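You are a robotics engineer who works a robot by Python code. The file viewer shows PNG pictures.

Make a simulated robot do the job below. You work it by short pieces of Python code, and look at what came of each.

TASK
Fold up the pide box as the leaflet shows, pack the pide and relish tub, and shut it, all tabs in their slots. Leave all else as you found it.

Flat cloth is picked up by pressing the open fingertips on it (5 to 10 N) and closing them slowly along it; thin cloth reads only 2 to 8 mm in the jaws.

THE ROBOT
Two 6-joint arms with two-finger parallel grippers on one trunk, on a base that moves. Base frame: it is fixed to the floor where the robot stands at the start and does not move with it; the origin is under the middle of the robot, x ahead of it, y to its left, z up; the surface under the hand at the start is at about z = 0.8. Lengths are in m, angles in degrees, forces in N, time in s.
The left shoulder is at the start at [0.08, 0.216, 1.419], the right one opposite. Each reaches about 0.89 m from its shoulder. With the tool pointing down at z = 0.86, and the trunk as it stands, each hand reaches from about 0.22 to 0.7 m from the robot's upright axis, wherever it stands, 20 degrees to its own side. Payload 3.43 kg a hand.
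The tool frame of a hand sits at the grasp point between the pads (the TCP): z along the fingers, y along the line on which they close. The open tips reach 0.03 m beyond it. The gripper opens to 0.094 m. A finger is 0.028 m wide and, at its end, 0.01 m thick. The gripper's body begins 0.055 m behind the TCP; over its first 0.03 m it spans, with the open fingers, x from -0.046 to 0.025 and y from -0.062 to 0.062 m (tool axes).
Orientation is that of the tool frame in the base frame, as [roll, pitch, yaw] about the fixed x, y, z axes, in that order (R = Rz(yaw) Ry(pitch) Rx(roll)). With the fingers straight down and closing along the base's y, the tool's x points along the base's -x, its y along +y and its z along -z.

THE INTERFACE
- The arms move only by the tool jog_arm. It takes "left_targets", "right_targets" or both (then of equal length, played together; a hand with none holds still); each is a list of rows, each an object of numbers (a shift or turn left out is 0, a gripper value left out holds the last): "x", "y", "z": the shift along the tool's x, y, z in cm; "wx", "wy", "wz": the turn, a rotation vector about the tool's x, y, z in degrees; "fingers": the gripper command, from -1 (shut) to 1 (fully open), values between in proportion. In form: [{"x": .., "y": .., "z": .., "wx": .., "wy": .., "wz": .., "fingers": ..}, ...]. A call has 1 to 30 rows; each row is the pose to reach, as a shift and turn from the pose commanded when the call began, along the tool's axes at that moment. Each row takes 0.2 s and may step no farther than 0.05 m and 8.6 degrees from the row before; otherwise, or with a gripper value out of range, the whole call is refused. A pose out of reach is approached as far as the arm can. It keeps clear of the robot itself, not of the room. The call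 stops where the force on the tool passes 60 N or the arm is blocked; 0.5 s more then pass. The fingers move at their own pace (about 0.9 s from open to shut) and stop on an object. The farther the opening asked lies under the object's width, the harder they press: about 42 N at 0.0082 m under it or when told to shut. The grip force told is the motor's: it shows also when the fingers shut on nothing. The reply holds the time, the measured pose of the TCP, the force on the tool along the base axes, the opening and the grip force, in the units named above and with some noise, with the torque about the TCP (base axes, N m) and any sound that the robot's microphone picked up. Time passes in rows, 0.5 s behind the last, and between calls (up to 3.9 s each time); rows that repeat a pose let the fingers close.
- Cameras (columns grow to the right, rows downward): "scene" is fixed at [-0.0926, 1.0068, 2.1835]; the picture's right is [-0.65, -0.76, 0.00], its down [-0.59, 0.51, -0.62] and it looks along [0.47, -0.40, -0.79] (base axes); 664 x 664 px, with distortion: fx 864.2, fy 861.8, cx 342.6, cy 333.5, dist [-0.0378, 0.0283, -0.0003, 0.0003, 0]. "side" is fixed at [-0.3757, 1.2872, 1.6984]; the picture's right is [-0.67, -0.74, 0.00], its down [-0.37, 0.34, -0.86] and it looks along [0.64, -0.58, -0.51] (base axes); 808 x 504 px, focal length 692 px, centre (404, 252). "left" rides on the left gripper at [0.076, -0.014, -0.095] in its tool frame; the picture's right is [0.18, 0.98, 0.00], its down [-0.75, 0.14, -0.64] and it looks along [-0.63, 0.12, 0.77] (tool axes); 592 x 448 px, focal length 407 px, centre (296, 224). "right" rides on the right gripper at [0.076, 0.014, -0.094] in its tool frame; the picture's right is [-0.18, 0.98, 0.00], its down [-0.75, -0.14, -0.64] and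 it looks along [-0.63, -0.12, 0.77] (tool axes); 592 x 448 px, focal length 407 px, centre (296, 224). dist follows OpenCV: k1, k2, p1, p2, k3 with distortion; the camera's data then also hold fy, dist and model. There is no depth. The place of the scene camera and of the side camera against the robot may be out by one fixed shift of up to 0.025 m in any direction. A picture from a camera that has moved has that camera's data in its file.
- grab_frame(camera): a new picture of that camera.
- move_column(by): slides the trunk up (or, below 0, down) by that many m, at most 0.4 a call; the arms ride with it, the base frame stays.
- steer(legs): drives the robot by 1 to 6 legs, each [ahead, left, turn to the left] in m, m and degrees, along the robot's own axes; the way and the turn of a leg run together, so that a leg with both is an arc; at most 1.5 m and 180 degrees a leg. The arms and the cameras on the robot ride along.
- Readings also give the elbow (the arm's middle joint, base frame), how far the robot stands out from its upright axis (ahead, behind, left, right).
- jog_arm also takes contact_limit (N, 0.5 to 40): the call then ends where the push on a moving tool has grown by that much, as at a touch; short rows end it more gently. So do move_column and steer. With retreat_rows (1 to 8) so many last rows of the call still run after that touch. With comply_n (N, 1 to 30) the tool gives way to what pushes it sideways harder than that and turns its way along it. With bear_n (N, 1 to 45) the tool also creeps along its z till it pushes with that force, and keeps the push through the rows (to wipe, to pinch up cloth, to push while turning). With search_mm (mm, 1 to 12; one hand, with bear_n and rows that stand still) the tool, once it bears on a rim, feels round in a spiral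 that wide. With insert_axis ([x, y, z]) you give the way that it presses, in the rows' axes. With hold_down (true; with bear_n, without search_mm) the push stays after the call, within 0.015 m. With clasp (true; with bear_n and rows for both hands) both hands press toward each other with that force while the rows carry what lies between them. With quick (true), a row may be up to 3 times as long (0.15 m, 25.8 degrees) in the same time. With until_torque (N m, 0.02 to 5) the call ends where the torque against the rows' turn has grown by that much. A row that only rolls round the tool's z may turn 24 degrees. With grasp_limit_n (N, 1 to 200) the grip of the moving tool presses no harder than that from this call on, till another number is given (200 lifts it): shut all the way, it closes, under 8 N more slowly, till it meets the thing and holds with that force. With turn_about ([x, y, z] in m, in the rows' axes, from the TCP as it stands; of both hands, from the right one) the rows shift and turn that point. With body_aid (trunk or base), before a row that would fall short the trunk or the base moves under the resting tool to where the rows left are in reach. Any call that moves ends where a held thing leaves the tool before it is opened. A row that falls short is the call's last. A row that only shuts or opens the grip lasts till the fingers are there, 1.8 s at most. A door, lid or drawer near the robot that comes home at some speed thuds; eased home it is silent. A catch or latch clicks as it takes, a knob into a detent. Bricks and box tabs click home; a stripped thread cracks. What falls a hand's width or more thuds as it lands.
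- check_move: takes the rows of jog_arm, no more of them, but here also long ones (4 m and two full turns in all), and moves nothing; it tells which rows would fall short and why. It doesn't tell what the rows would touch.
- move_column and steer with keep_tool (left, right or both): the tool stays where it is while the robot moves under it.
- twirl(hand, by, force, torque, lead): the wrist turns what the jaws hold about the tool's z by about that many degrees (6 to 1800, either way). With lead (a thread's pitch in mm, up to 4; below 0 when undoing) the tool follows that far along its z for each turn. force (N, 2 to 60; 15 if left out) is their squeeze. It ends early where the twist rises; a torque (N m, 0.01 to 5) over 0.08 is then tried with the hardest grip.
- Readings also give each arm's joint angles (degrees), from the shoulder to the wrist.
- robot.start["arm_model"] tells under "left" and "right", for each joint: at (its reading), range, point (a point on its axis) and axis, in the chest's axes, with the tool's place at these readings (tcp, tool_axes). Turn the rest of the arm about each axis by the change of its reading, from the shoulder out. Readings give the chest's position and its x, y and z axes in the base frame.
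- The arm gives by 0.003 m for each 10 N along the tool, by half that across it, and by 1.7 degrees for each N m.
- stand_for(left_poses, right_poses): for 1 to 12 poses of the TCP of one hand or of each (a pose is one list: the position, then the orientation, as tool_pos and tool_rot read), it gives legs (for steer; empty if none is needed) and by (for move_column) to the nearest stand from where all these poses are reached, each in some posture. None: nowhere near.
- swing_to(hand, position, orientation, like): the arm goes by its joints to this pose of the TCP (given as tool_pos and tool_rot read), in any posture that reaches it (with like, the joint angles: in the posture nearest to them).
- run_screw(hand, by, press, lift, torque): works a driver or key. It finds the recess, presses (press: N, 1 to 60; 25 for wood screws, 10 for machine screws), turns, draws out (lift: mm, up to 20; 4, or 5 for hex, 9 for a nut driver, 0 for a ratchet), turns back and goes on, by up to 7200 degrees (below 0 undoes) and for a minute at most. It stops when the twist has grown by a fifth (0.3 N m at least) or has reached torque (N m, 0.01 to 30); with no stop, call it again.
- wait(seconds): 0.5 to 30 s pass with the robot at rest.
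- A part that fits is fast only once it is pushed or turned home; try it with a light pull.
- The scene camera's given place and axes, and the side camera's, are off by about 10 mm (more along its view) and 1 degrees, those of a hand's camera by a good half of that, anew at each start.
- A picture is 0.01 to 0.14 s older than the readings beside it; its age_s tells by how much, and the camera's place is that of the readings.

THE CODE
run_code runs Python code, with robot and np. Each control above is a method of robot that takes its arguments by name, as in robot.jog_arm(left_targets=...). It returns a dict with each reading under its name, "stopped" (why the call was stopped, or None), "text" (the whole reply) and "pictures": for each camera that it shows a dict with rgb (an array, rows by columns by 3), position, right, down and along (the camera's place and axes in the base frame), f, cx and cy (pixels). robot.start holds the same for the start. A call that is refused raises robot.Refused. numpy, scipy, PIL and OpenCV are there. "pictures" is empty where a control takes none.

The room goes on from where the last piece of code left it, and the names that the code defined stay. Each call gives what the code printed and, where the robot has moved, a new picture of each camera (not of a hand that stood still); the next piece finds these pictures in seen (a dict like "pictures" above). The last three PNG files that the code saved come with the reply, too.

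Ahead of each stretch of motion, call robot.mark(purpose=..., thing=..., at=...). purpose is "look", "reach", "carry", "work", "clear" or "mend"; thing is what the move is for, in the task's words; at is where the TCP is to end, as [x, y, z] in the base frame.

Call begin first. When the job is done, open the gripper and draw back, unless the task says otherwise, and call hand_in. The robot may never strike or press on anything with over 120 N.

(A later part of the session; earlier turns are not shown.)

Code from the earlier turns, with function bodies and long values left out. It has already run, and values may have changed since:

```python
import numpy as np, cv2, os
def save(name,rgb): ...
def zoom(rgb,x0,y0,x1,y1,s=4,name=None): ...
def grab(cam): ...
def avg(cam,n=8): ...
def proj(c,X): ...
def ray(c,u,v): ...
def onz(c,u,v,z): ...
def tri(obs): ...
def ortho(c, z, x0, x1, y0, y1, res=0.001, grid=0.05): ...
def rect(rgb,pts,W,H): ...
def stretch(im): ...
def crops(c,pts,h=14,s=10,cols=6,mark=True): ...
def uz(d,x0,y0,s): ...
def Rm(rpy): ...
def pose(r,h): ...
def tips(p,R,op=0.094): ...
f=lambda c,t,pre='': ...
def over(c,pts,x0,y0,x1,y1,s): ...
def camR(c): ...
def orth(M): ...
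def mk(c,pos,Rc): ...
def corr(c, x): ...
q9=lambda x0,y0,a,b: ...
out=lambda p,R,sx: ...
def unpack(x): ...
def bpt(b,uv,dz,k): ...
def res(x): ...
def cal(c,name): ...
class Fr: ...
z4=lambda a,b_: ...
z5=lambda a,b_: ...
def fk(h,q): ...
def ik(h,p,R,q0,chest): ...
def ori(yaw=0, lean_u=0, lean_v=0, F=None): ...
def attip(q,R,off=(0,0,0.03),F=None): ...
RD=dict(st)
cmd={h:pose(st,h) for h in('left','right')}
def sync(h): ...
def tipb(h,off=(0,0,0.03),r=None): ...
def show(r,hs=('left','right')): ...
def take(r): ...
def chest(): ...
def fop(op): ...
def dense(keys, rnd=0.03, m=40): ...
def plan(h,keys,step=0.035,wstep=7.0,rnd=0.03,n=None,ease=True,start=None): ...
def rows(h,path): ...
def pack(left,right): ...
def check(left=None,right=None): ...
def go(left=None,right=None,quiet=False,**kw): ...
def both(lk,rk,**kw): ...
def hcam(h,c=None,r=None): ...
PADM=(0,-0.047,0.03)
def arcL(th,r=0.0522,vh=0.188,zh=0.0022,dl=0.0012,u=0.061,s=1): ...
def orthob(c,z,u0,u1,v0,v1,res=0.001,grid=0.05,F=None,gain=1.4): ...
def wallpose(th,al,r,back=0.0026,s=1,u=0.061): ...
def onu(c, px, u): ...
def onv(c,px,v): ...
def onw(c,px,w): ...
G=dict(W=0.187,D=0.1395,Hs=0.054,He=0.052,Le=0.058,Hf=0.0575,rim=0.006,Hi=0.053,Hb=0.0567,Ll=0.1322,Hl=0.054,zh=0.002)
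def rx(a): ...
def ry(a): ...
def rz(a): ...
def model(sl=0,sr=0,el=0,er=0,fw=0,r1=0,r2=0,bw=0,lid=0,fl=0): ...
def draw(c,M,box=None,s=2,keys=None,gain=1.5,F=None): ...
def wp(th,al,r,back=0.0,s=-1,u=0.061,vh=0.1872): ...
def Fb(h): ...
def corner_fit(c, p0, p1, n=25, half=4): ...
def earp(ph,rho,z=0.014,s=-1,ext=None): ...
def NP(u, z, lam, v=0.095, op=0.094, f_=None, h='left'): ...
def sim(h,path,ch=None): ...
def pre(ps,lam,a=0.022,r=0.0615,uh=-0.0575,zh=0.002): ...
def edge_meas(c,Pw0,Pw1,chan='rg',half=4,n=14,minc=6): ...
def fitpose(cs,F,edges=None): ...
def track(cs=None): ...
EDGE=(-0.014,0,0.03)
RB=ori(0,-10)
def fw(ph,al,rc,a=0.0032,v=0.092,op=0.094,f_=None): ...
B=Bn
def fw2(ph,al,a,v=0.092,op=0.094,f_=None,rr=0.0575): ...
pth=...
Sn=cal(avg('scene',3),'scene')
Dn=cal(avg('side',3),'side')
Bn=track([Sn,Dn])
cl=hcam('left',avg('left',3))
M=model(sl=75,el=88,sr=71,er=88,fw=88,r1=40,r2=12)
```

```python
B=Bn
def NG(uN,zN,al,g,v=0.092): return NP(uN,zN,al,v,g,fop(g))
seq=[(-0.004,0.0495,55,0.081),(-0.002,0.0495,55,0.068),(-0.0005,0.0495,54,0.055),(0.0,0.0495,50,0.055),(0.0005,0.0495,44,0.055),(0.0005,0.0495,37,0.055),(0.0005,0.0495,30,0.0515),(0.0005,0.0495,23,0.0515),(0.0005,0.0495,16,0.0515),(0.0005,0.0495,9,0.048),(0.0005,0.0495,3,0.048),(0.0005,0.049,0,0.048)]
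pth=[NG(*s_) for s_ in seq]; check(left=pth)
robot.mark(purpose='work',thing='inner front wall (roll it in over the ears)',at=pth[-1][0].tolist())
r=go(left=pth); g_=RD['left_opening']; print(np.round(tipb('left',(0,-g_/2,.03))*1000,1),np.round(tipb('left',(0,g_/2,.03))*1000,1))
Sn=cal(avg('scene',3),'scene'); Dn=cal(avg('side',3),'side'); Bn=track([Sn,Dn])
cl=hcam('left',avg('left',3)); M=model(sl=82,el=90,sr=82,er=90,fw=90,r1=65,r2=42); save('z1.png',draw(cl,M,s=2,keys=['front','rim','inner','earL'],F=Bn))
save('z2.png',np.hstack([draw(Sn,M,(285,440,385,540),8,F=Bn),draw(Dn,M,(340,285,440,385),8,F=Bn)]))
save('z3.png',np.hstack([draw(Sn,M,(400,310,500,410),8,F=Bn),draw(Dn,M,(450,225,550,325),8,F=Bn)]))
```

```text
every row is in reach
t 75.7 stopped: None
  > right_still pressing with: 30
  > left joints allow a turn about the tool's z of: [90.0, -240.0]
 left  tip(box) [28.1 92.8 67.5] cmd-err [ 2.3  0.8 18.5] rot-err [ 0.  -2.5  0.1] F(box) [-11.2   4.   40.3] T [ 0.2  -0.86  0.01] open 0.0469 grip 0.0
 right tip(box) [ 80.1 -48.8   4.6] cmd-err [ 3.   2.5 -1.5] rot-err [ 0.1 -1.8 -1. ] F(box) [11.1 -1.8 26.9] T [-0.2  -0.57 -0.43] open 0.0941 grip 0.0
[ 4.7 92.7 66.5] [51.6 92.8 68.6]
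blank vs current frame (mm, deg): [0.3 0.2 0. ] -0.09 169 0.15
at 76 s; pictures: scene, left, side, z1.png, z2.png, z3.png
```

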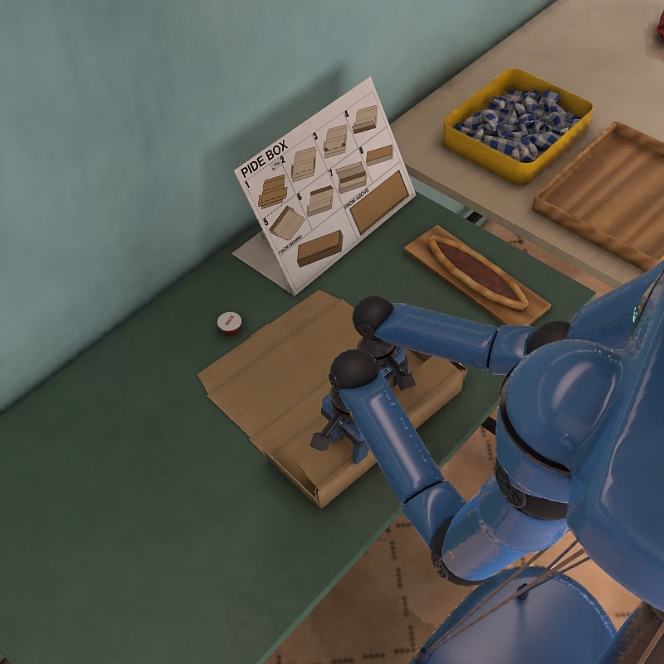

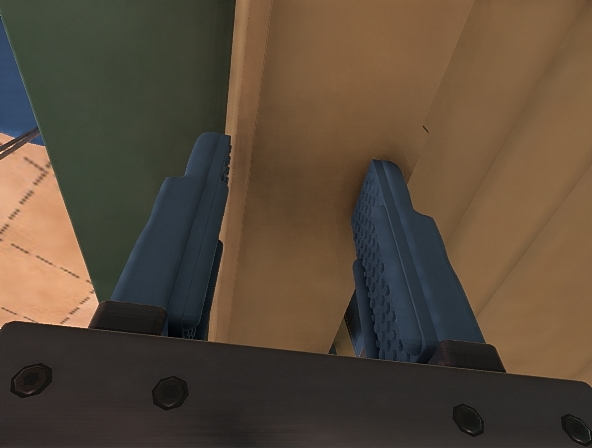

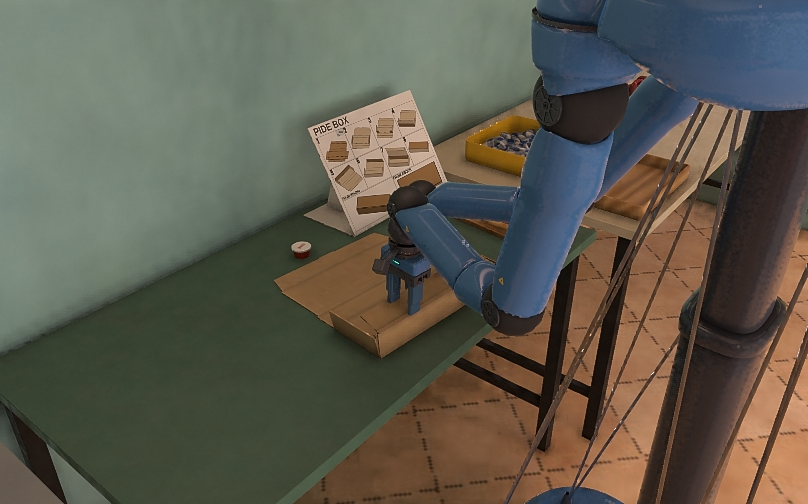

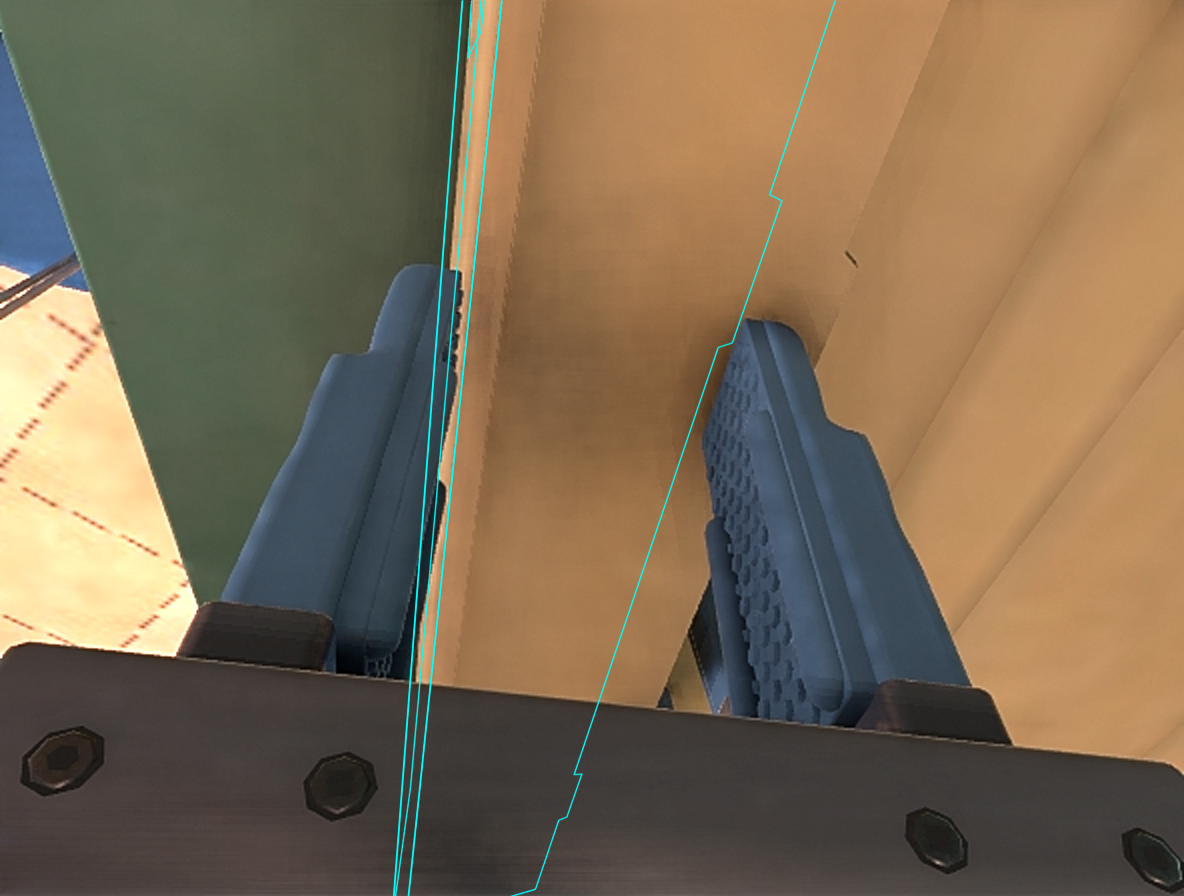

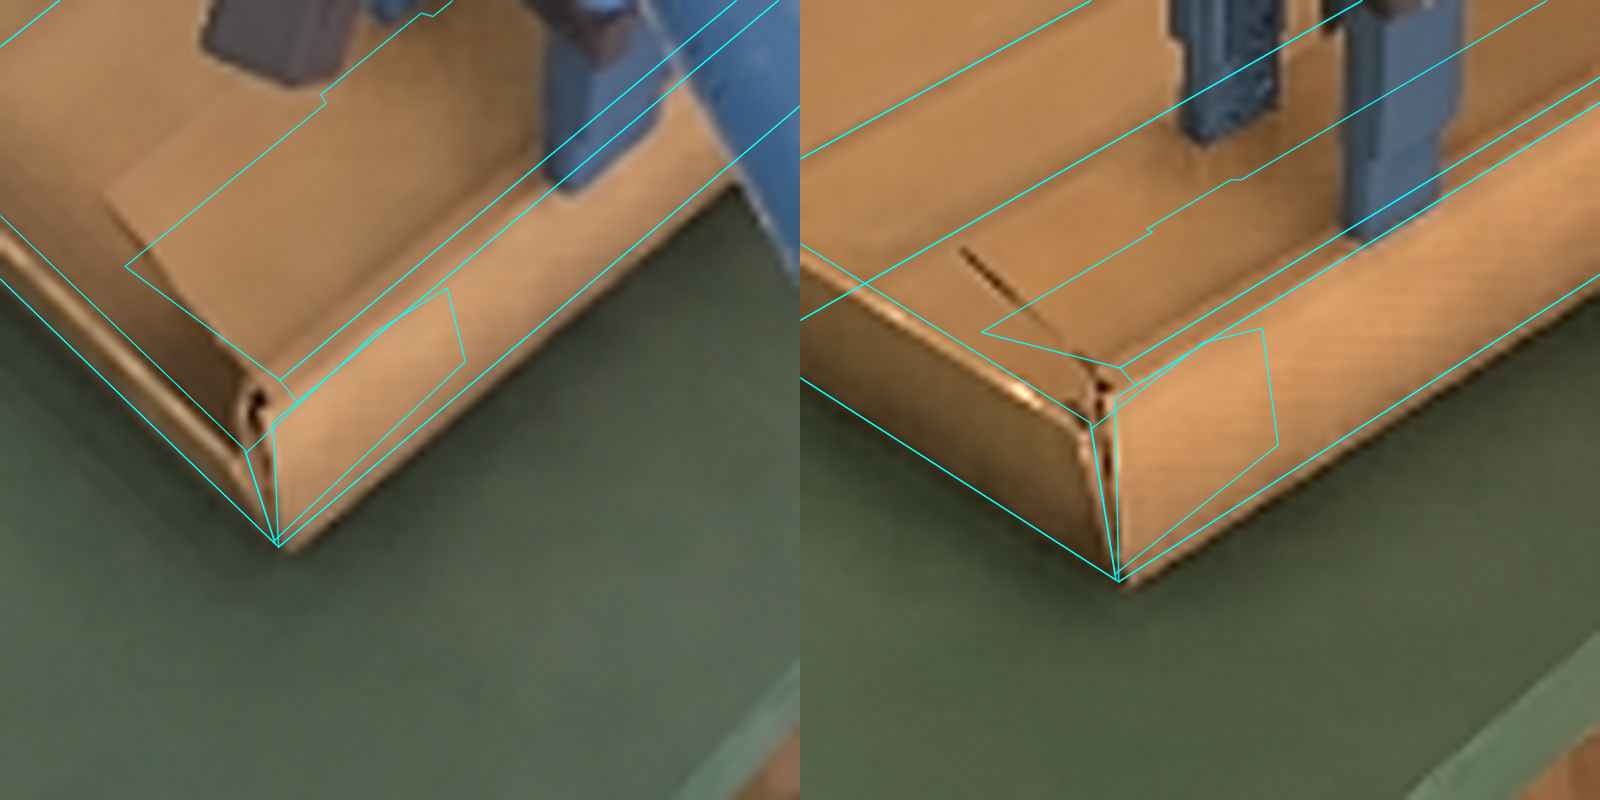

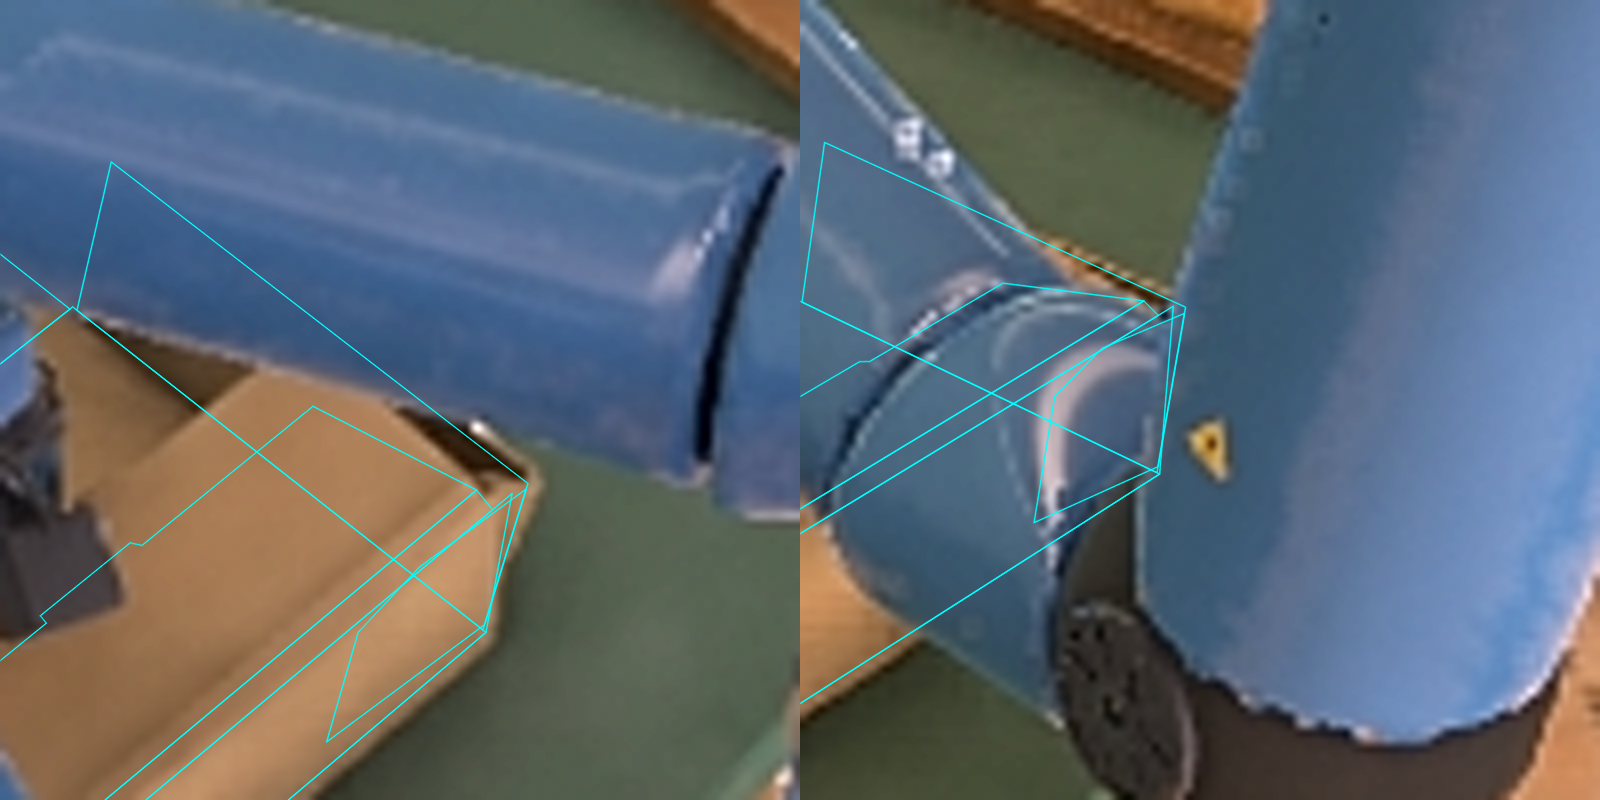

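```python
Sn=cal(avg('scene',10),'scene'); Dn=cal(avg('side',10),'side'); cr=hcam('right',avg('right',3))
def zz(c,box,s,g=1.6): return np.clip(zoom(c['rgb'],*box,s)*float(g),0,255).astype(np.uint8)
save('z1.png',np.hstack([zz(Sn,(280,450,340,515),13),zz(Dn,(345,305,405,370),13)]))
save('z2.png',np.hstack([zz(Sn,(420,335,480,400),13),cv2.resize(zz(cr,(0,0,592,448),1,2),(1116,845))]))
M=model(sl=80,el=95,sr=78,er=95,fw=91,r1=55,r2=28)
save('z3.png',np.hstack([draw(Sn,M,(280,450,340,515),13,F=Bn),draw(Dn,M,(345,305,405,370),13,F=Bn)]))
```

```text
at 76 s; pictures: z1.png, z2.png, z3.png
```

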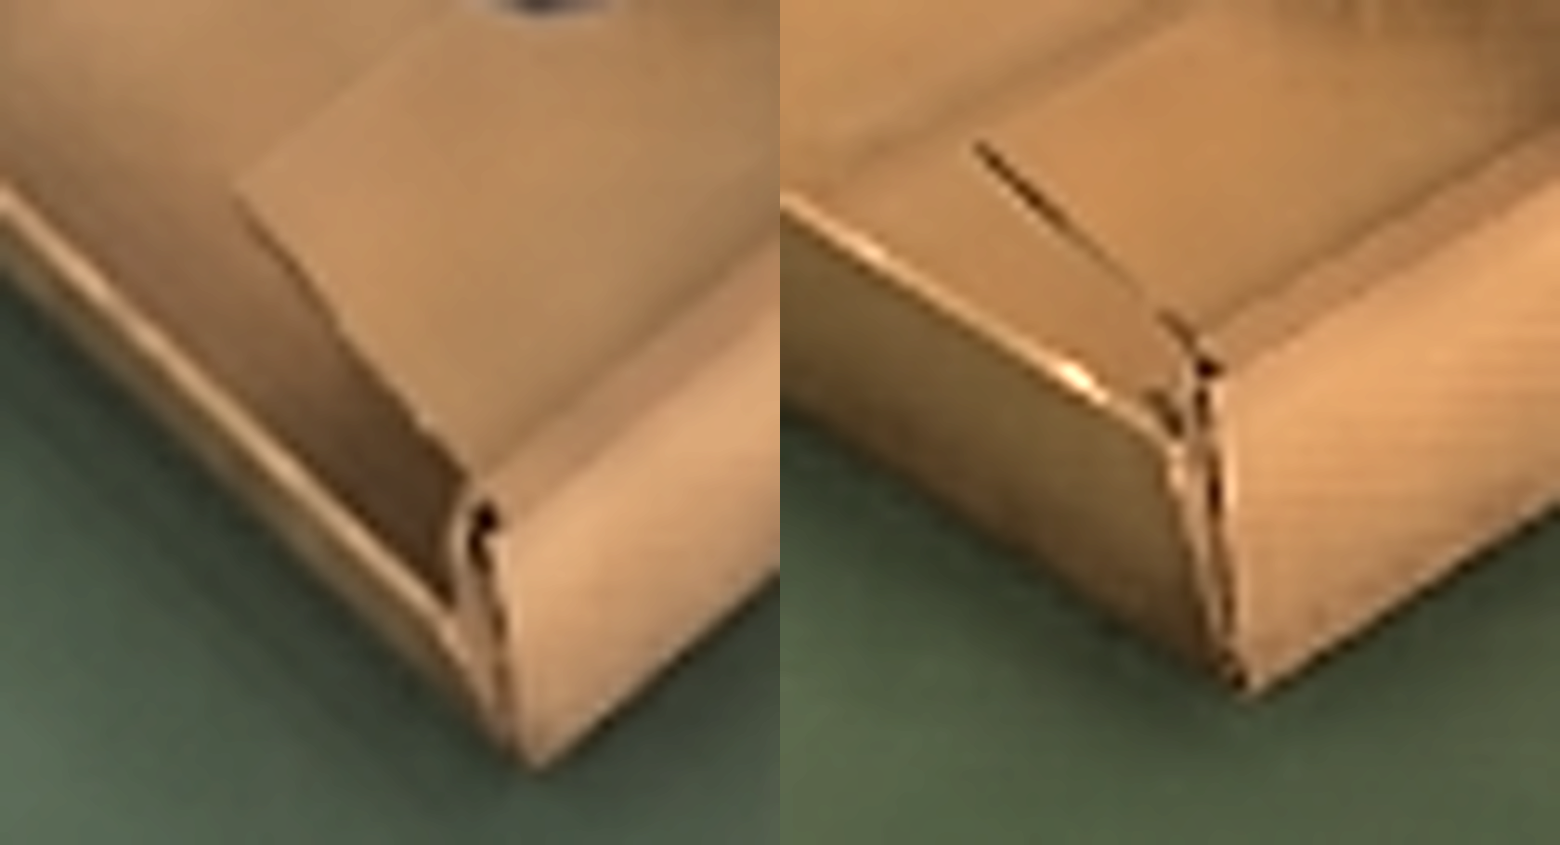

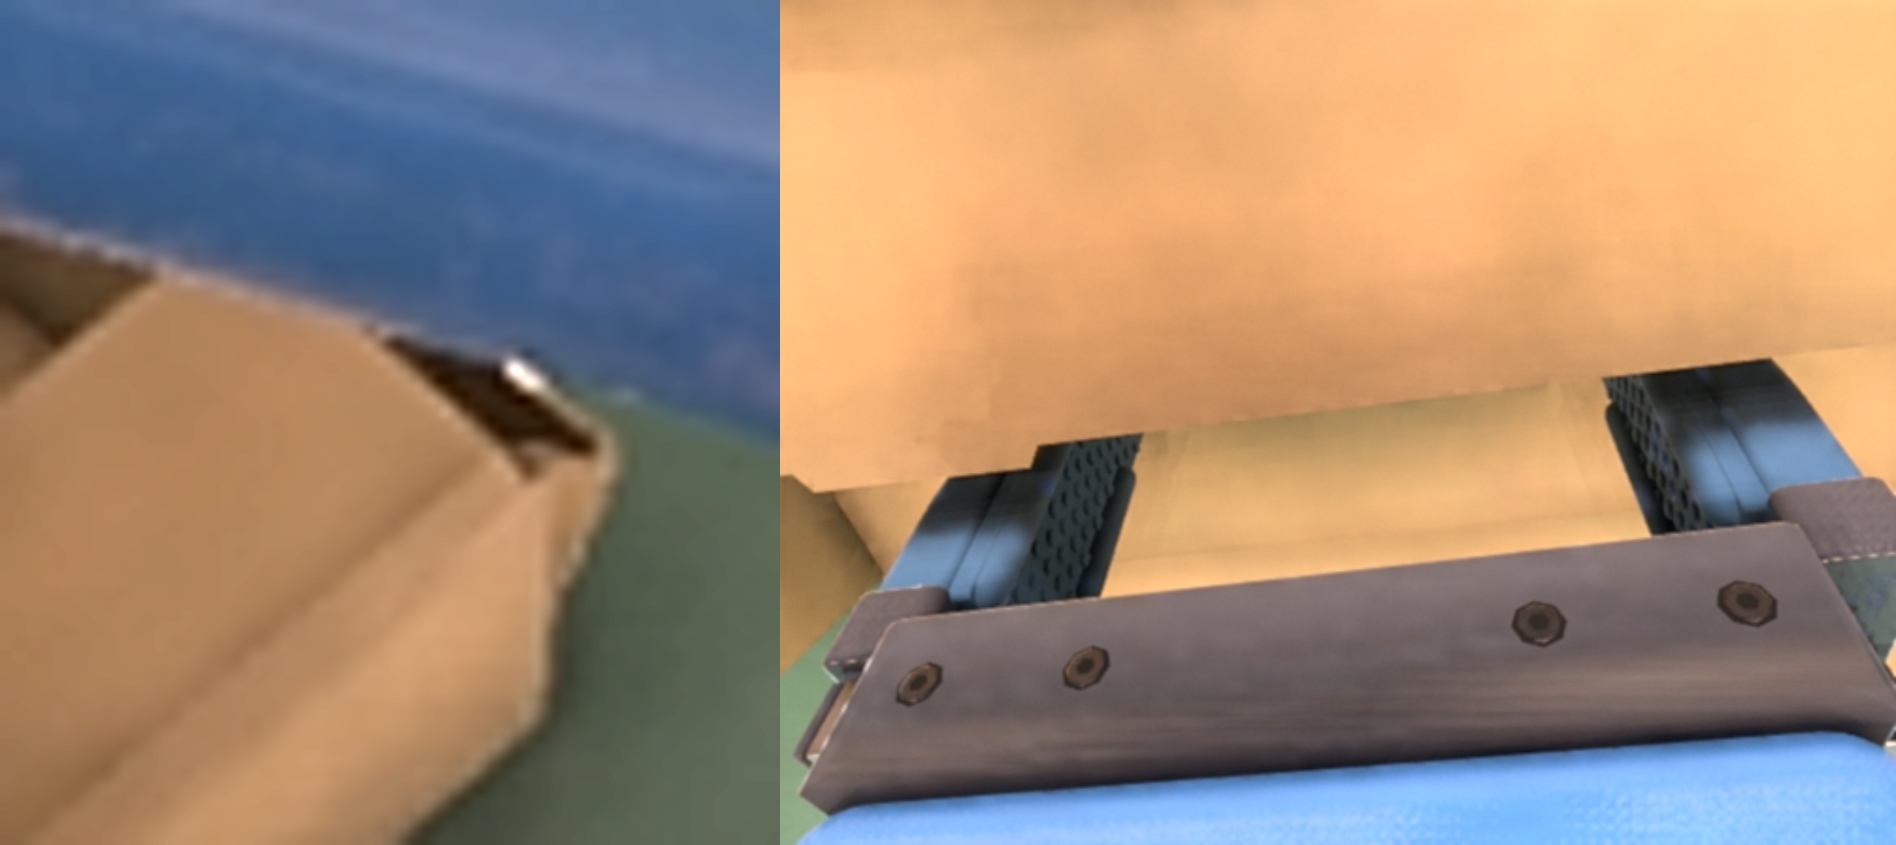

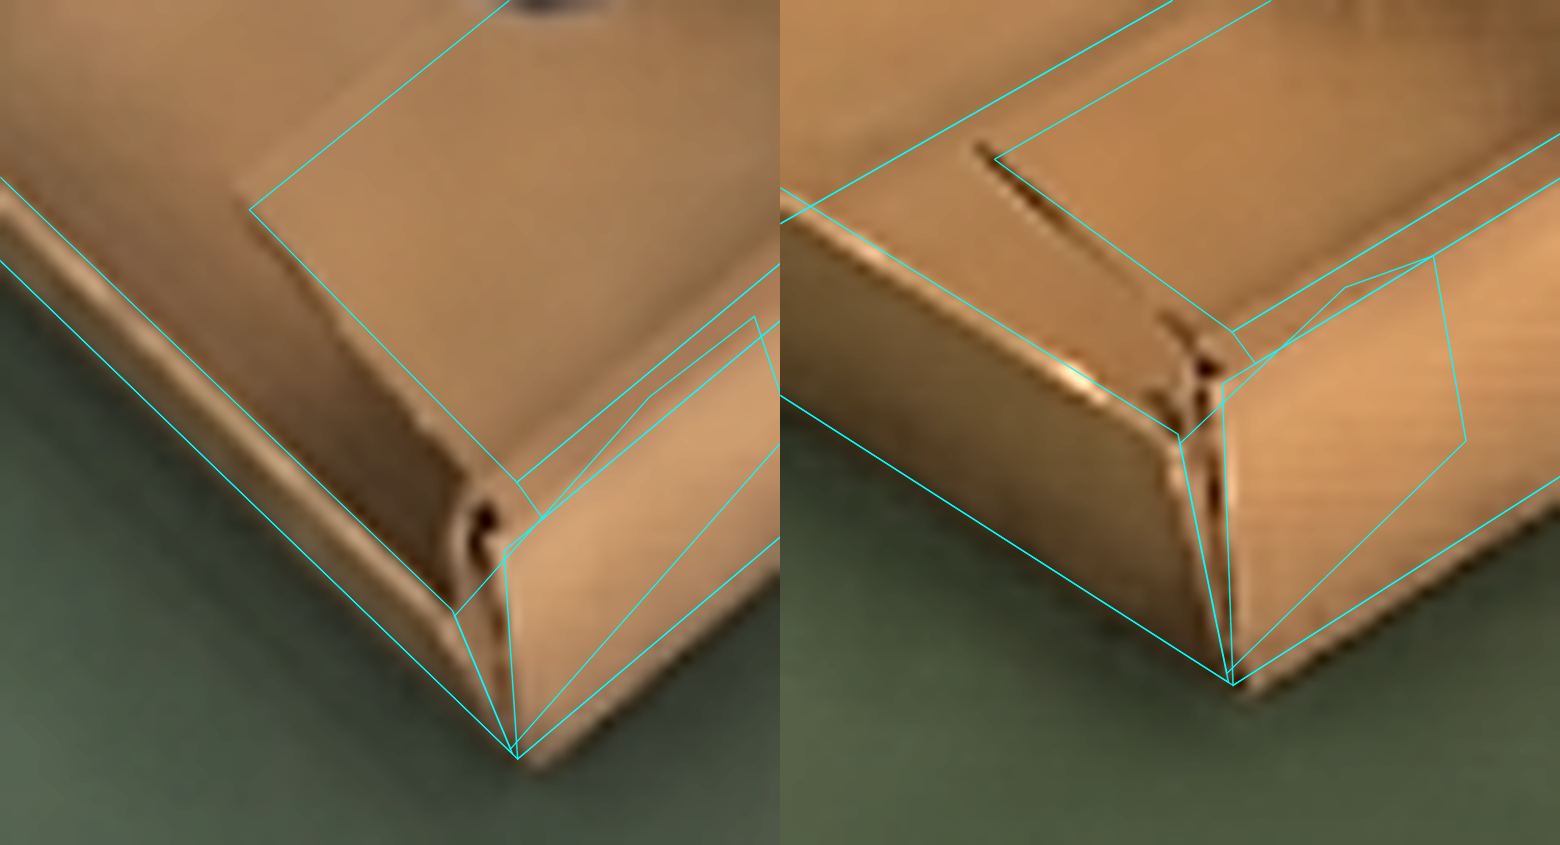

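```python
B=Bn
def FP(u,z,lam,v,op,h='left'):
    if h=='left': R=ori(-90,lam); off=(0,op/2,0.03)
    else: R=ori(90,lam); off=(0,-op/2,0.03)
    return (attip((u,v,z),R,off),R,None)
print(np.round(B.b(cmd['left'][0]+cmd['left'][1]@np.array([0,.024,.03])),4))
k=FP(0.0490,0.0660,0,0.092,0.048)
robot.mark(purpose='mend',thing='inner front wall (ease the press)',at=k[0].tolist())
r=go(left=plan('left',[k[:2]],step=0.007,ease=False)); g_=RD['left_opening']; print(np.round(tipb('left',(0,-g_/2,.03))*1000,1),np.round(tipb('left',(0,g_/2,.03))*1000,1))
Sn=cal(avg('scene',6),'scene'); Dn=cal(avg('side',6),'side'); Bn=track([Sn,Dn])
M=model(sl=79,el=135,sr=78,er=135,fw=90,r1=55,r2=25)
save('z3.png',np.hstack([draw(Sn,M,(280,450,340,515),13,F=Bn),draw(Dn,M,(345,305,405,370),13,F=Bn)]))
```

```text
[0.0481 0.0919 0.049 ]
t 76.6 stopped: None
  > right_still pressing with: 30
  > left joints allow a turn about the tool's z of: [90.0, -240.0]
 left  tip(box) [25.7 91.9 68.3] cmd-err [0.3 0.1 2.3] rot-err [-0.3 -0.6  0.1] F(box) [-8.2 -1.4  8.1] T [-0.06 -0.03  0.  ] open 0.047 grip 0.1
 right tip(box) [ 79.8 -48.9   4.6] cmd-err [ 3.2  2.5 -1.5] rot-err [ 0.  -1.2 -1. ] F(box) [ 5.4 -1.9 30.7] T [-0.21 -0.48 -0.42] open 0.0941 grip 0.0
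[ 2.2 91.9 68.1] [49.2 91.9 68.5]
blank vs current frame (mm, deg): [-0. -0.  0.] 0.0 166 0.15
at 77 s; pictures: scene, side, z3.png
```

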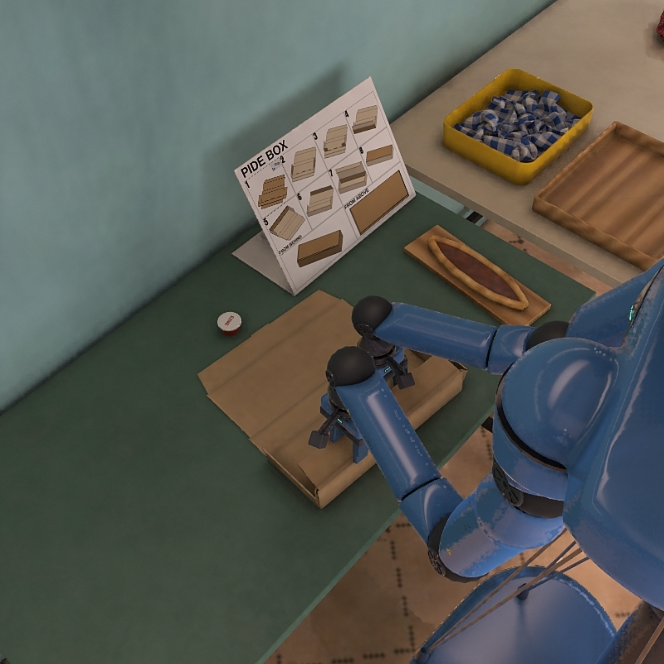

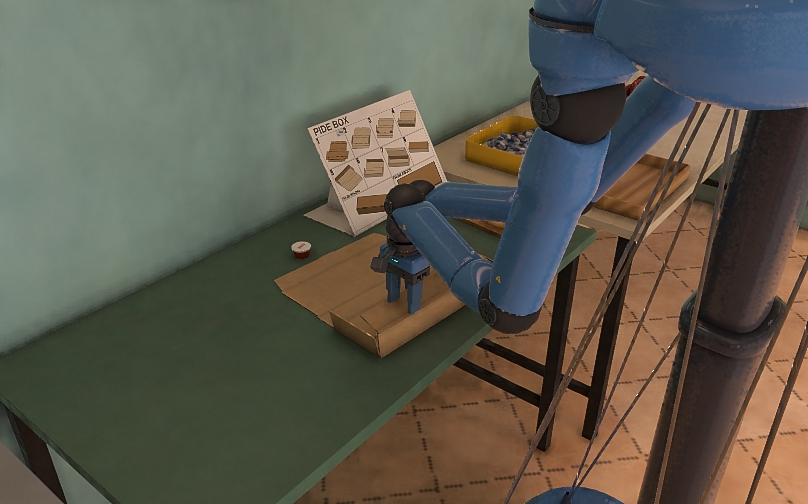

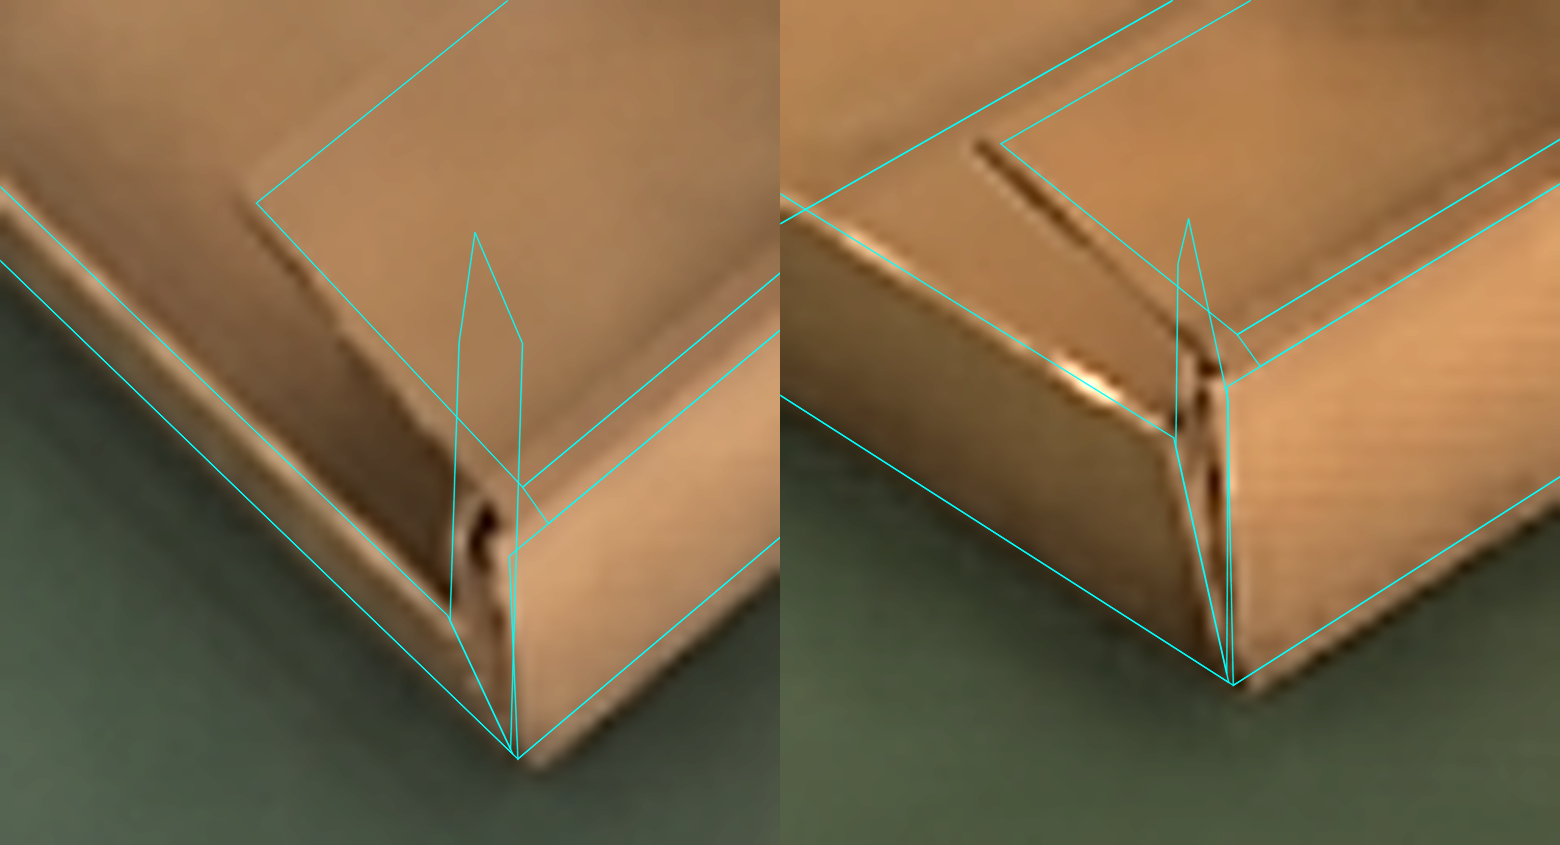

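```python
zs=lambda a,b_:(280+(a+.5)/13-.5,450+(b_+.5)/13-.5); zd=lambda a,b_:(345+(a-780+.5)/13-.5,305+(b_+.5)/13-.5)
for n,s_,d_,v in[('inner corner',(237,190),(975,143),.183),('r2',(470,478),(1195,340),.183),('front top',(505,535),(1222,385),.1875),('front foot',(535,770),(1250,697),.1885)]:
    X,e=tri([(Sn,*zs(*s_)),(Dn,*zd(*d_))]); print(n,np.round(B.b(X)*1000,1),e,np.round(onv(Sn,zs(*s_),v)*1000,1),np.round(onv(Dn,zd(*d_),v)*1000,1))
X,e=tri([(Sn,*zs(450,620)),(Dn,*zd(1172,445))]); print('side top',np.round(B.b(X)*1000,1),e)
cl=hcam('left',avg('left',4)); cr=hcam('right',avg('right',4))
save('z1.png',zz(cl,(0,0,592,448),2.2,1.7)); save('z2.png',zz(cr,(0,100,592,400),2.4,1.5))
```

```text
inner corner [ 61.8 180.7  69.9] [array([-0.4, -0. ]), array([0.3, 0. ])] [ 57.8 183.   77.6] [ 60.1 183.   72. ]
r2 [ 11.7 183.2  59.7] [array([0.2, 0. ]), array([-0.2, -0. ])] [ 12.5 183.   58.4] [ 11.5 183.   59.7]
front top [  4.1 184.6  56. ] [array([-0., -0.]), array([0., 0.])] [  0.6 187.5  64.4] [  1.  187.5  59.2]
front foot [ -2.3 186.2   0.2] [array([0.1, 0. ]), array([-0.1, -0. ])] [ -4.8 188.5   6.7] [ -4.9 188.5   3. ]
side top [  1.  197.7  53.5] [array([-0.2, -0. ]), array([0.1, 0. ])]
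at 77 s; pictures: z1.png, z2.png
```

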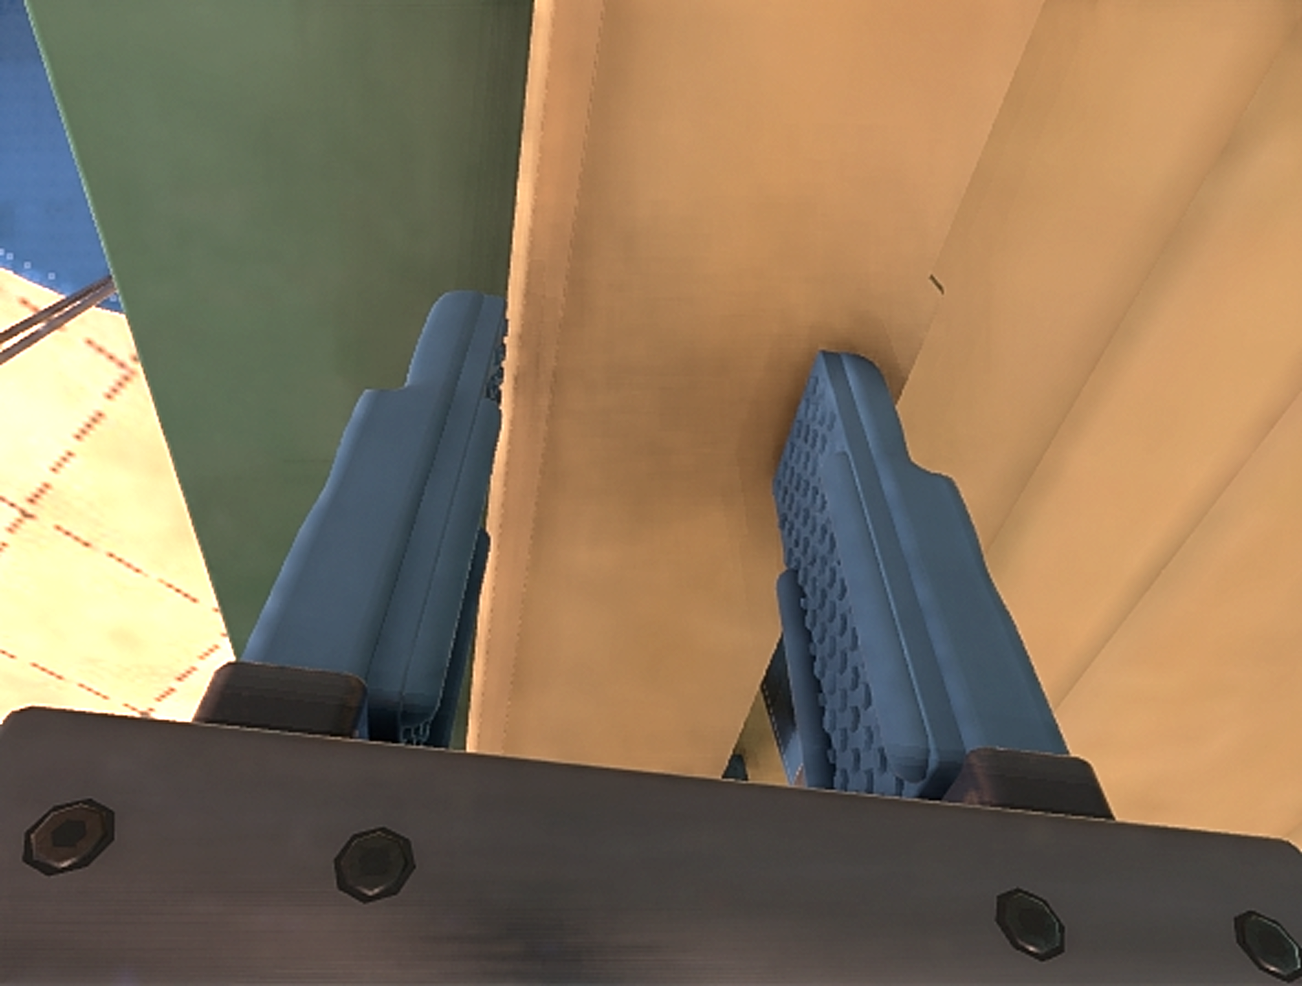

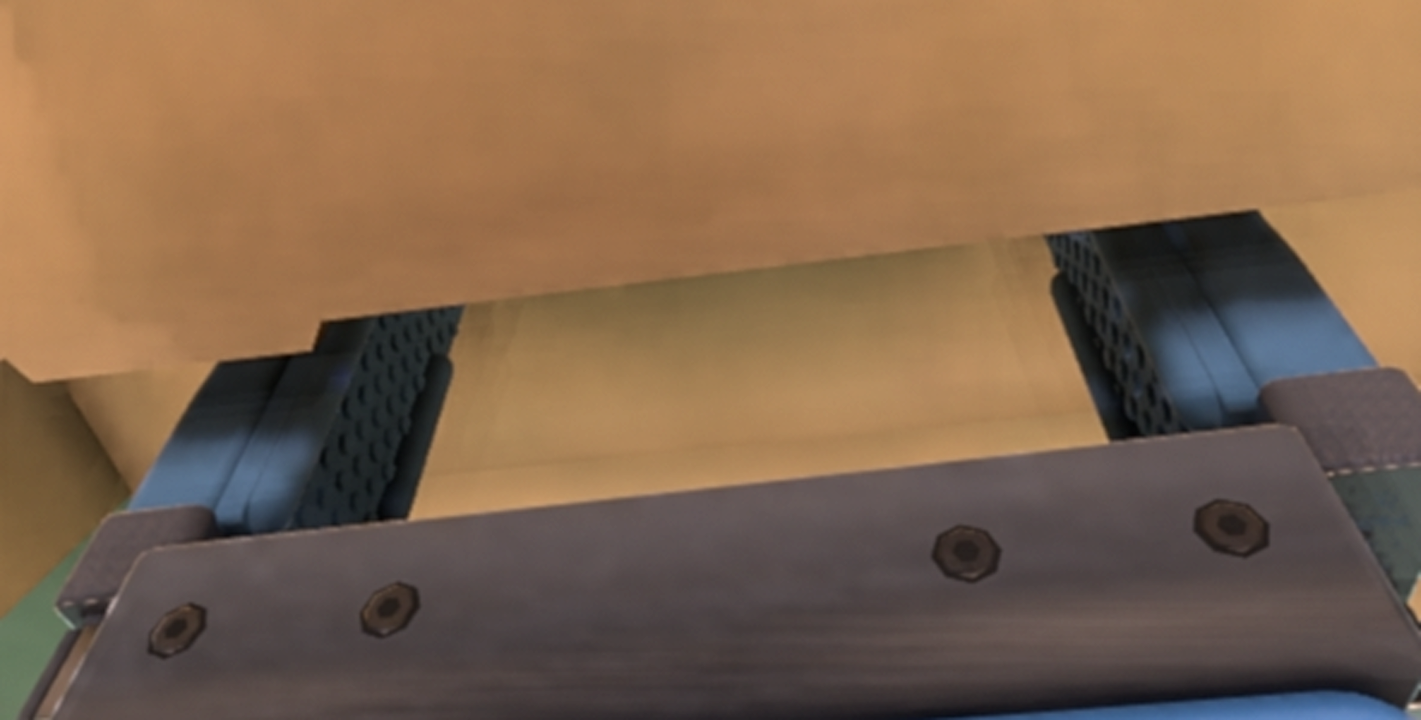

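```python
G['Hf']=0.0555; G['Hs']=0.0528; G['He']=0.051; G['u0']=-0.002
def model(sl=0,sr=0,el=0,er=0,fw=0,r1=0,r2=0,bw=0,lid=0,fl=0):
    g=G; M={}; z=np.array([0,0,g['zh']]); u0=g['u0']
    M['bottom']=np.array([[u0,g['W'],0],[g['D'],g['W'],0],[g['D'],-g['W'],0],[u0,-g['W'],0]])+z
    for s,n,a,e in((1,'L',sl,el),(-1,'R',sr,er)):
        o=np.array([0,s*g['W'],0])+z; R=rx(s*a)
        M['side'+n]=np.array([[0.001,0,0],[0.137,0,0],[0.137,s*g['Hs'],0],[0.001,s*g['Hs'],0]])@R.T+o
        M['ear'+n]=np.array([[0,s*.002,0],[0,s*g['He'],0],[-0.0393,s*g['He'],0],[-0.0589,s*0.0415,0],[-0.0589,s*.002,0]])@(R@ry(e)).T+o+[0.001,0,0]
    R=ry(fw); o=z+[u0,0,0]; w=g['W']
    M['front']=np.array([[0,w,0],[-g['Hf'],w,0],[-g['Hf'],-w,0],[0,-w,0]])@R.T+o
    o=o+R@[-g['Hf'],0,0]; R=R@ry(r1); w=0.183
    M['rim']=np.array([[0,w,0],[-g['rim'],w,0],[-g['rim'],-w,0],[0,-w,0]])@R.T+o
    o=o+R@[-g['rim'],0,0]; R=R@ry(r2); H=g['Hi']
    M['inner']=np.array([[0,w,0],[-H,w,0],[-H,.12,0],[-H-.003,.119,0],[-H-.003,.088,0],[-H,.087,0],[-H,-.087,0],[-H-.003,-.088,0],[-H-.003,-.119,0],[-H,-.12,0],[-H,-w,0],[0,-w,0]])@R.T+o
    o=z+[g['D'],0,0]; R=ry(-bw); w=.1865
    M['back']=np.array([[0,w,0],[g['Hb'],w,0],[g['Hb'],-w,0],[0,-w,0]])@R.T+o
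    o=o+R@[g['Hb'],0,0]; R=R@ry(-lid); w=.1828
    M['lid']=np.array([[0,w,0],[g['Ll'],w,0],[g['Ll'],-w,0],[0,-w,0]])@R.T+o
    o=o+R@[g['Ll'],0,0]; R=R@ry(-fl); H=g['Hl']
    M['flap']=np.array([[0,.179,0],[H,.164,0],[H,.024,0],[H+.003,.023,0],[H+.003,-.023,0],[H,-.024,0],[H,-.164,0],[0,-.179,0]])@R.T+o
    return M
G['rim']=0.007; G['Hi']=0.052
kL=FP(0.0400,0.0672,0,0.092,0.048)
robot.mark(purpose='mend',thing='front wall (back to upright)',at=kL[0].tolist())
r=go(left=plan('left',[kL[:2]],step=0.0045,ease=False))
Sn=cal(avg('scene',4),'scene'); Dn=cal(avg('side',4),'side'); Bn=track([Sn,Dn])
M=model(sl=79,el=115,sr=78,er=115,fw=90,r1=80,r2=0)
save('z3.png',np.hstack([draw(Sn,M,(280,450,340,515),13,F=Bn),draw(Dn,M,(345,305,405,370),13,F=Bn)]))
```

```text
t 77.6 stopped: None
  > right_still pressing with: 30
  > left joints allow a turn about the tool's z of: [90.0, -240.0]
 left  tip(box) [19.3 92.4 71.1] cmd-err [2.9 0.6 3.9] rot-err [-0.4 -0.8  0.1] F(box) [ 1.2 -1.5  5.1] T [-0.01 -0.19 -0.05] open 0.0481 grip 0.5
 right tip(box) [ 79.8 -49.    4.7] cmd-err [ 3.4  2.5 -1.4] rot-err [-0.1 -0.9 -0.9] F(box) [ 2.4 -0.1 30.7] T [-0.16 -0.41 -0.45] open 0.0941 grip 0.1
blank vs current frame (mm, deg): [-0.1 -0.1  0. ] 0.02 170 0.15
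at 78 s; pictures: scene, left, side, z3.png
```

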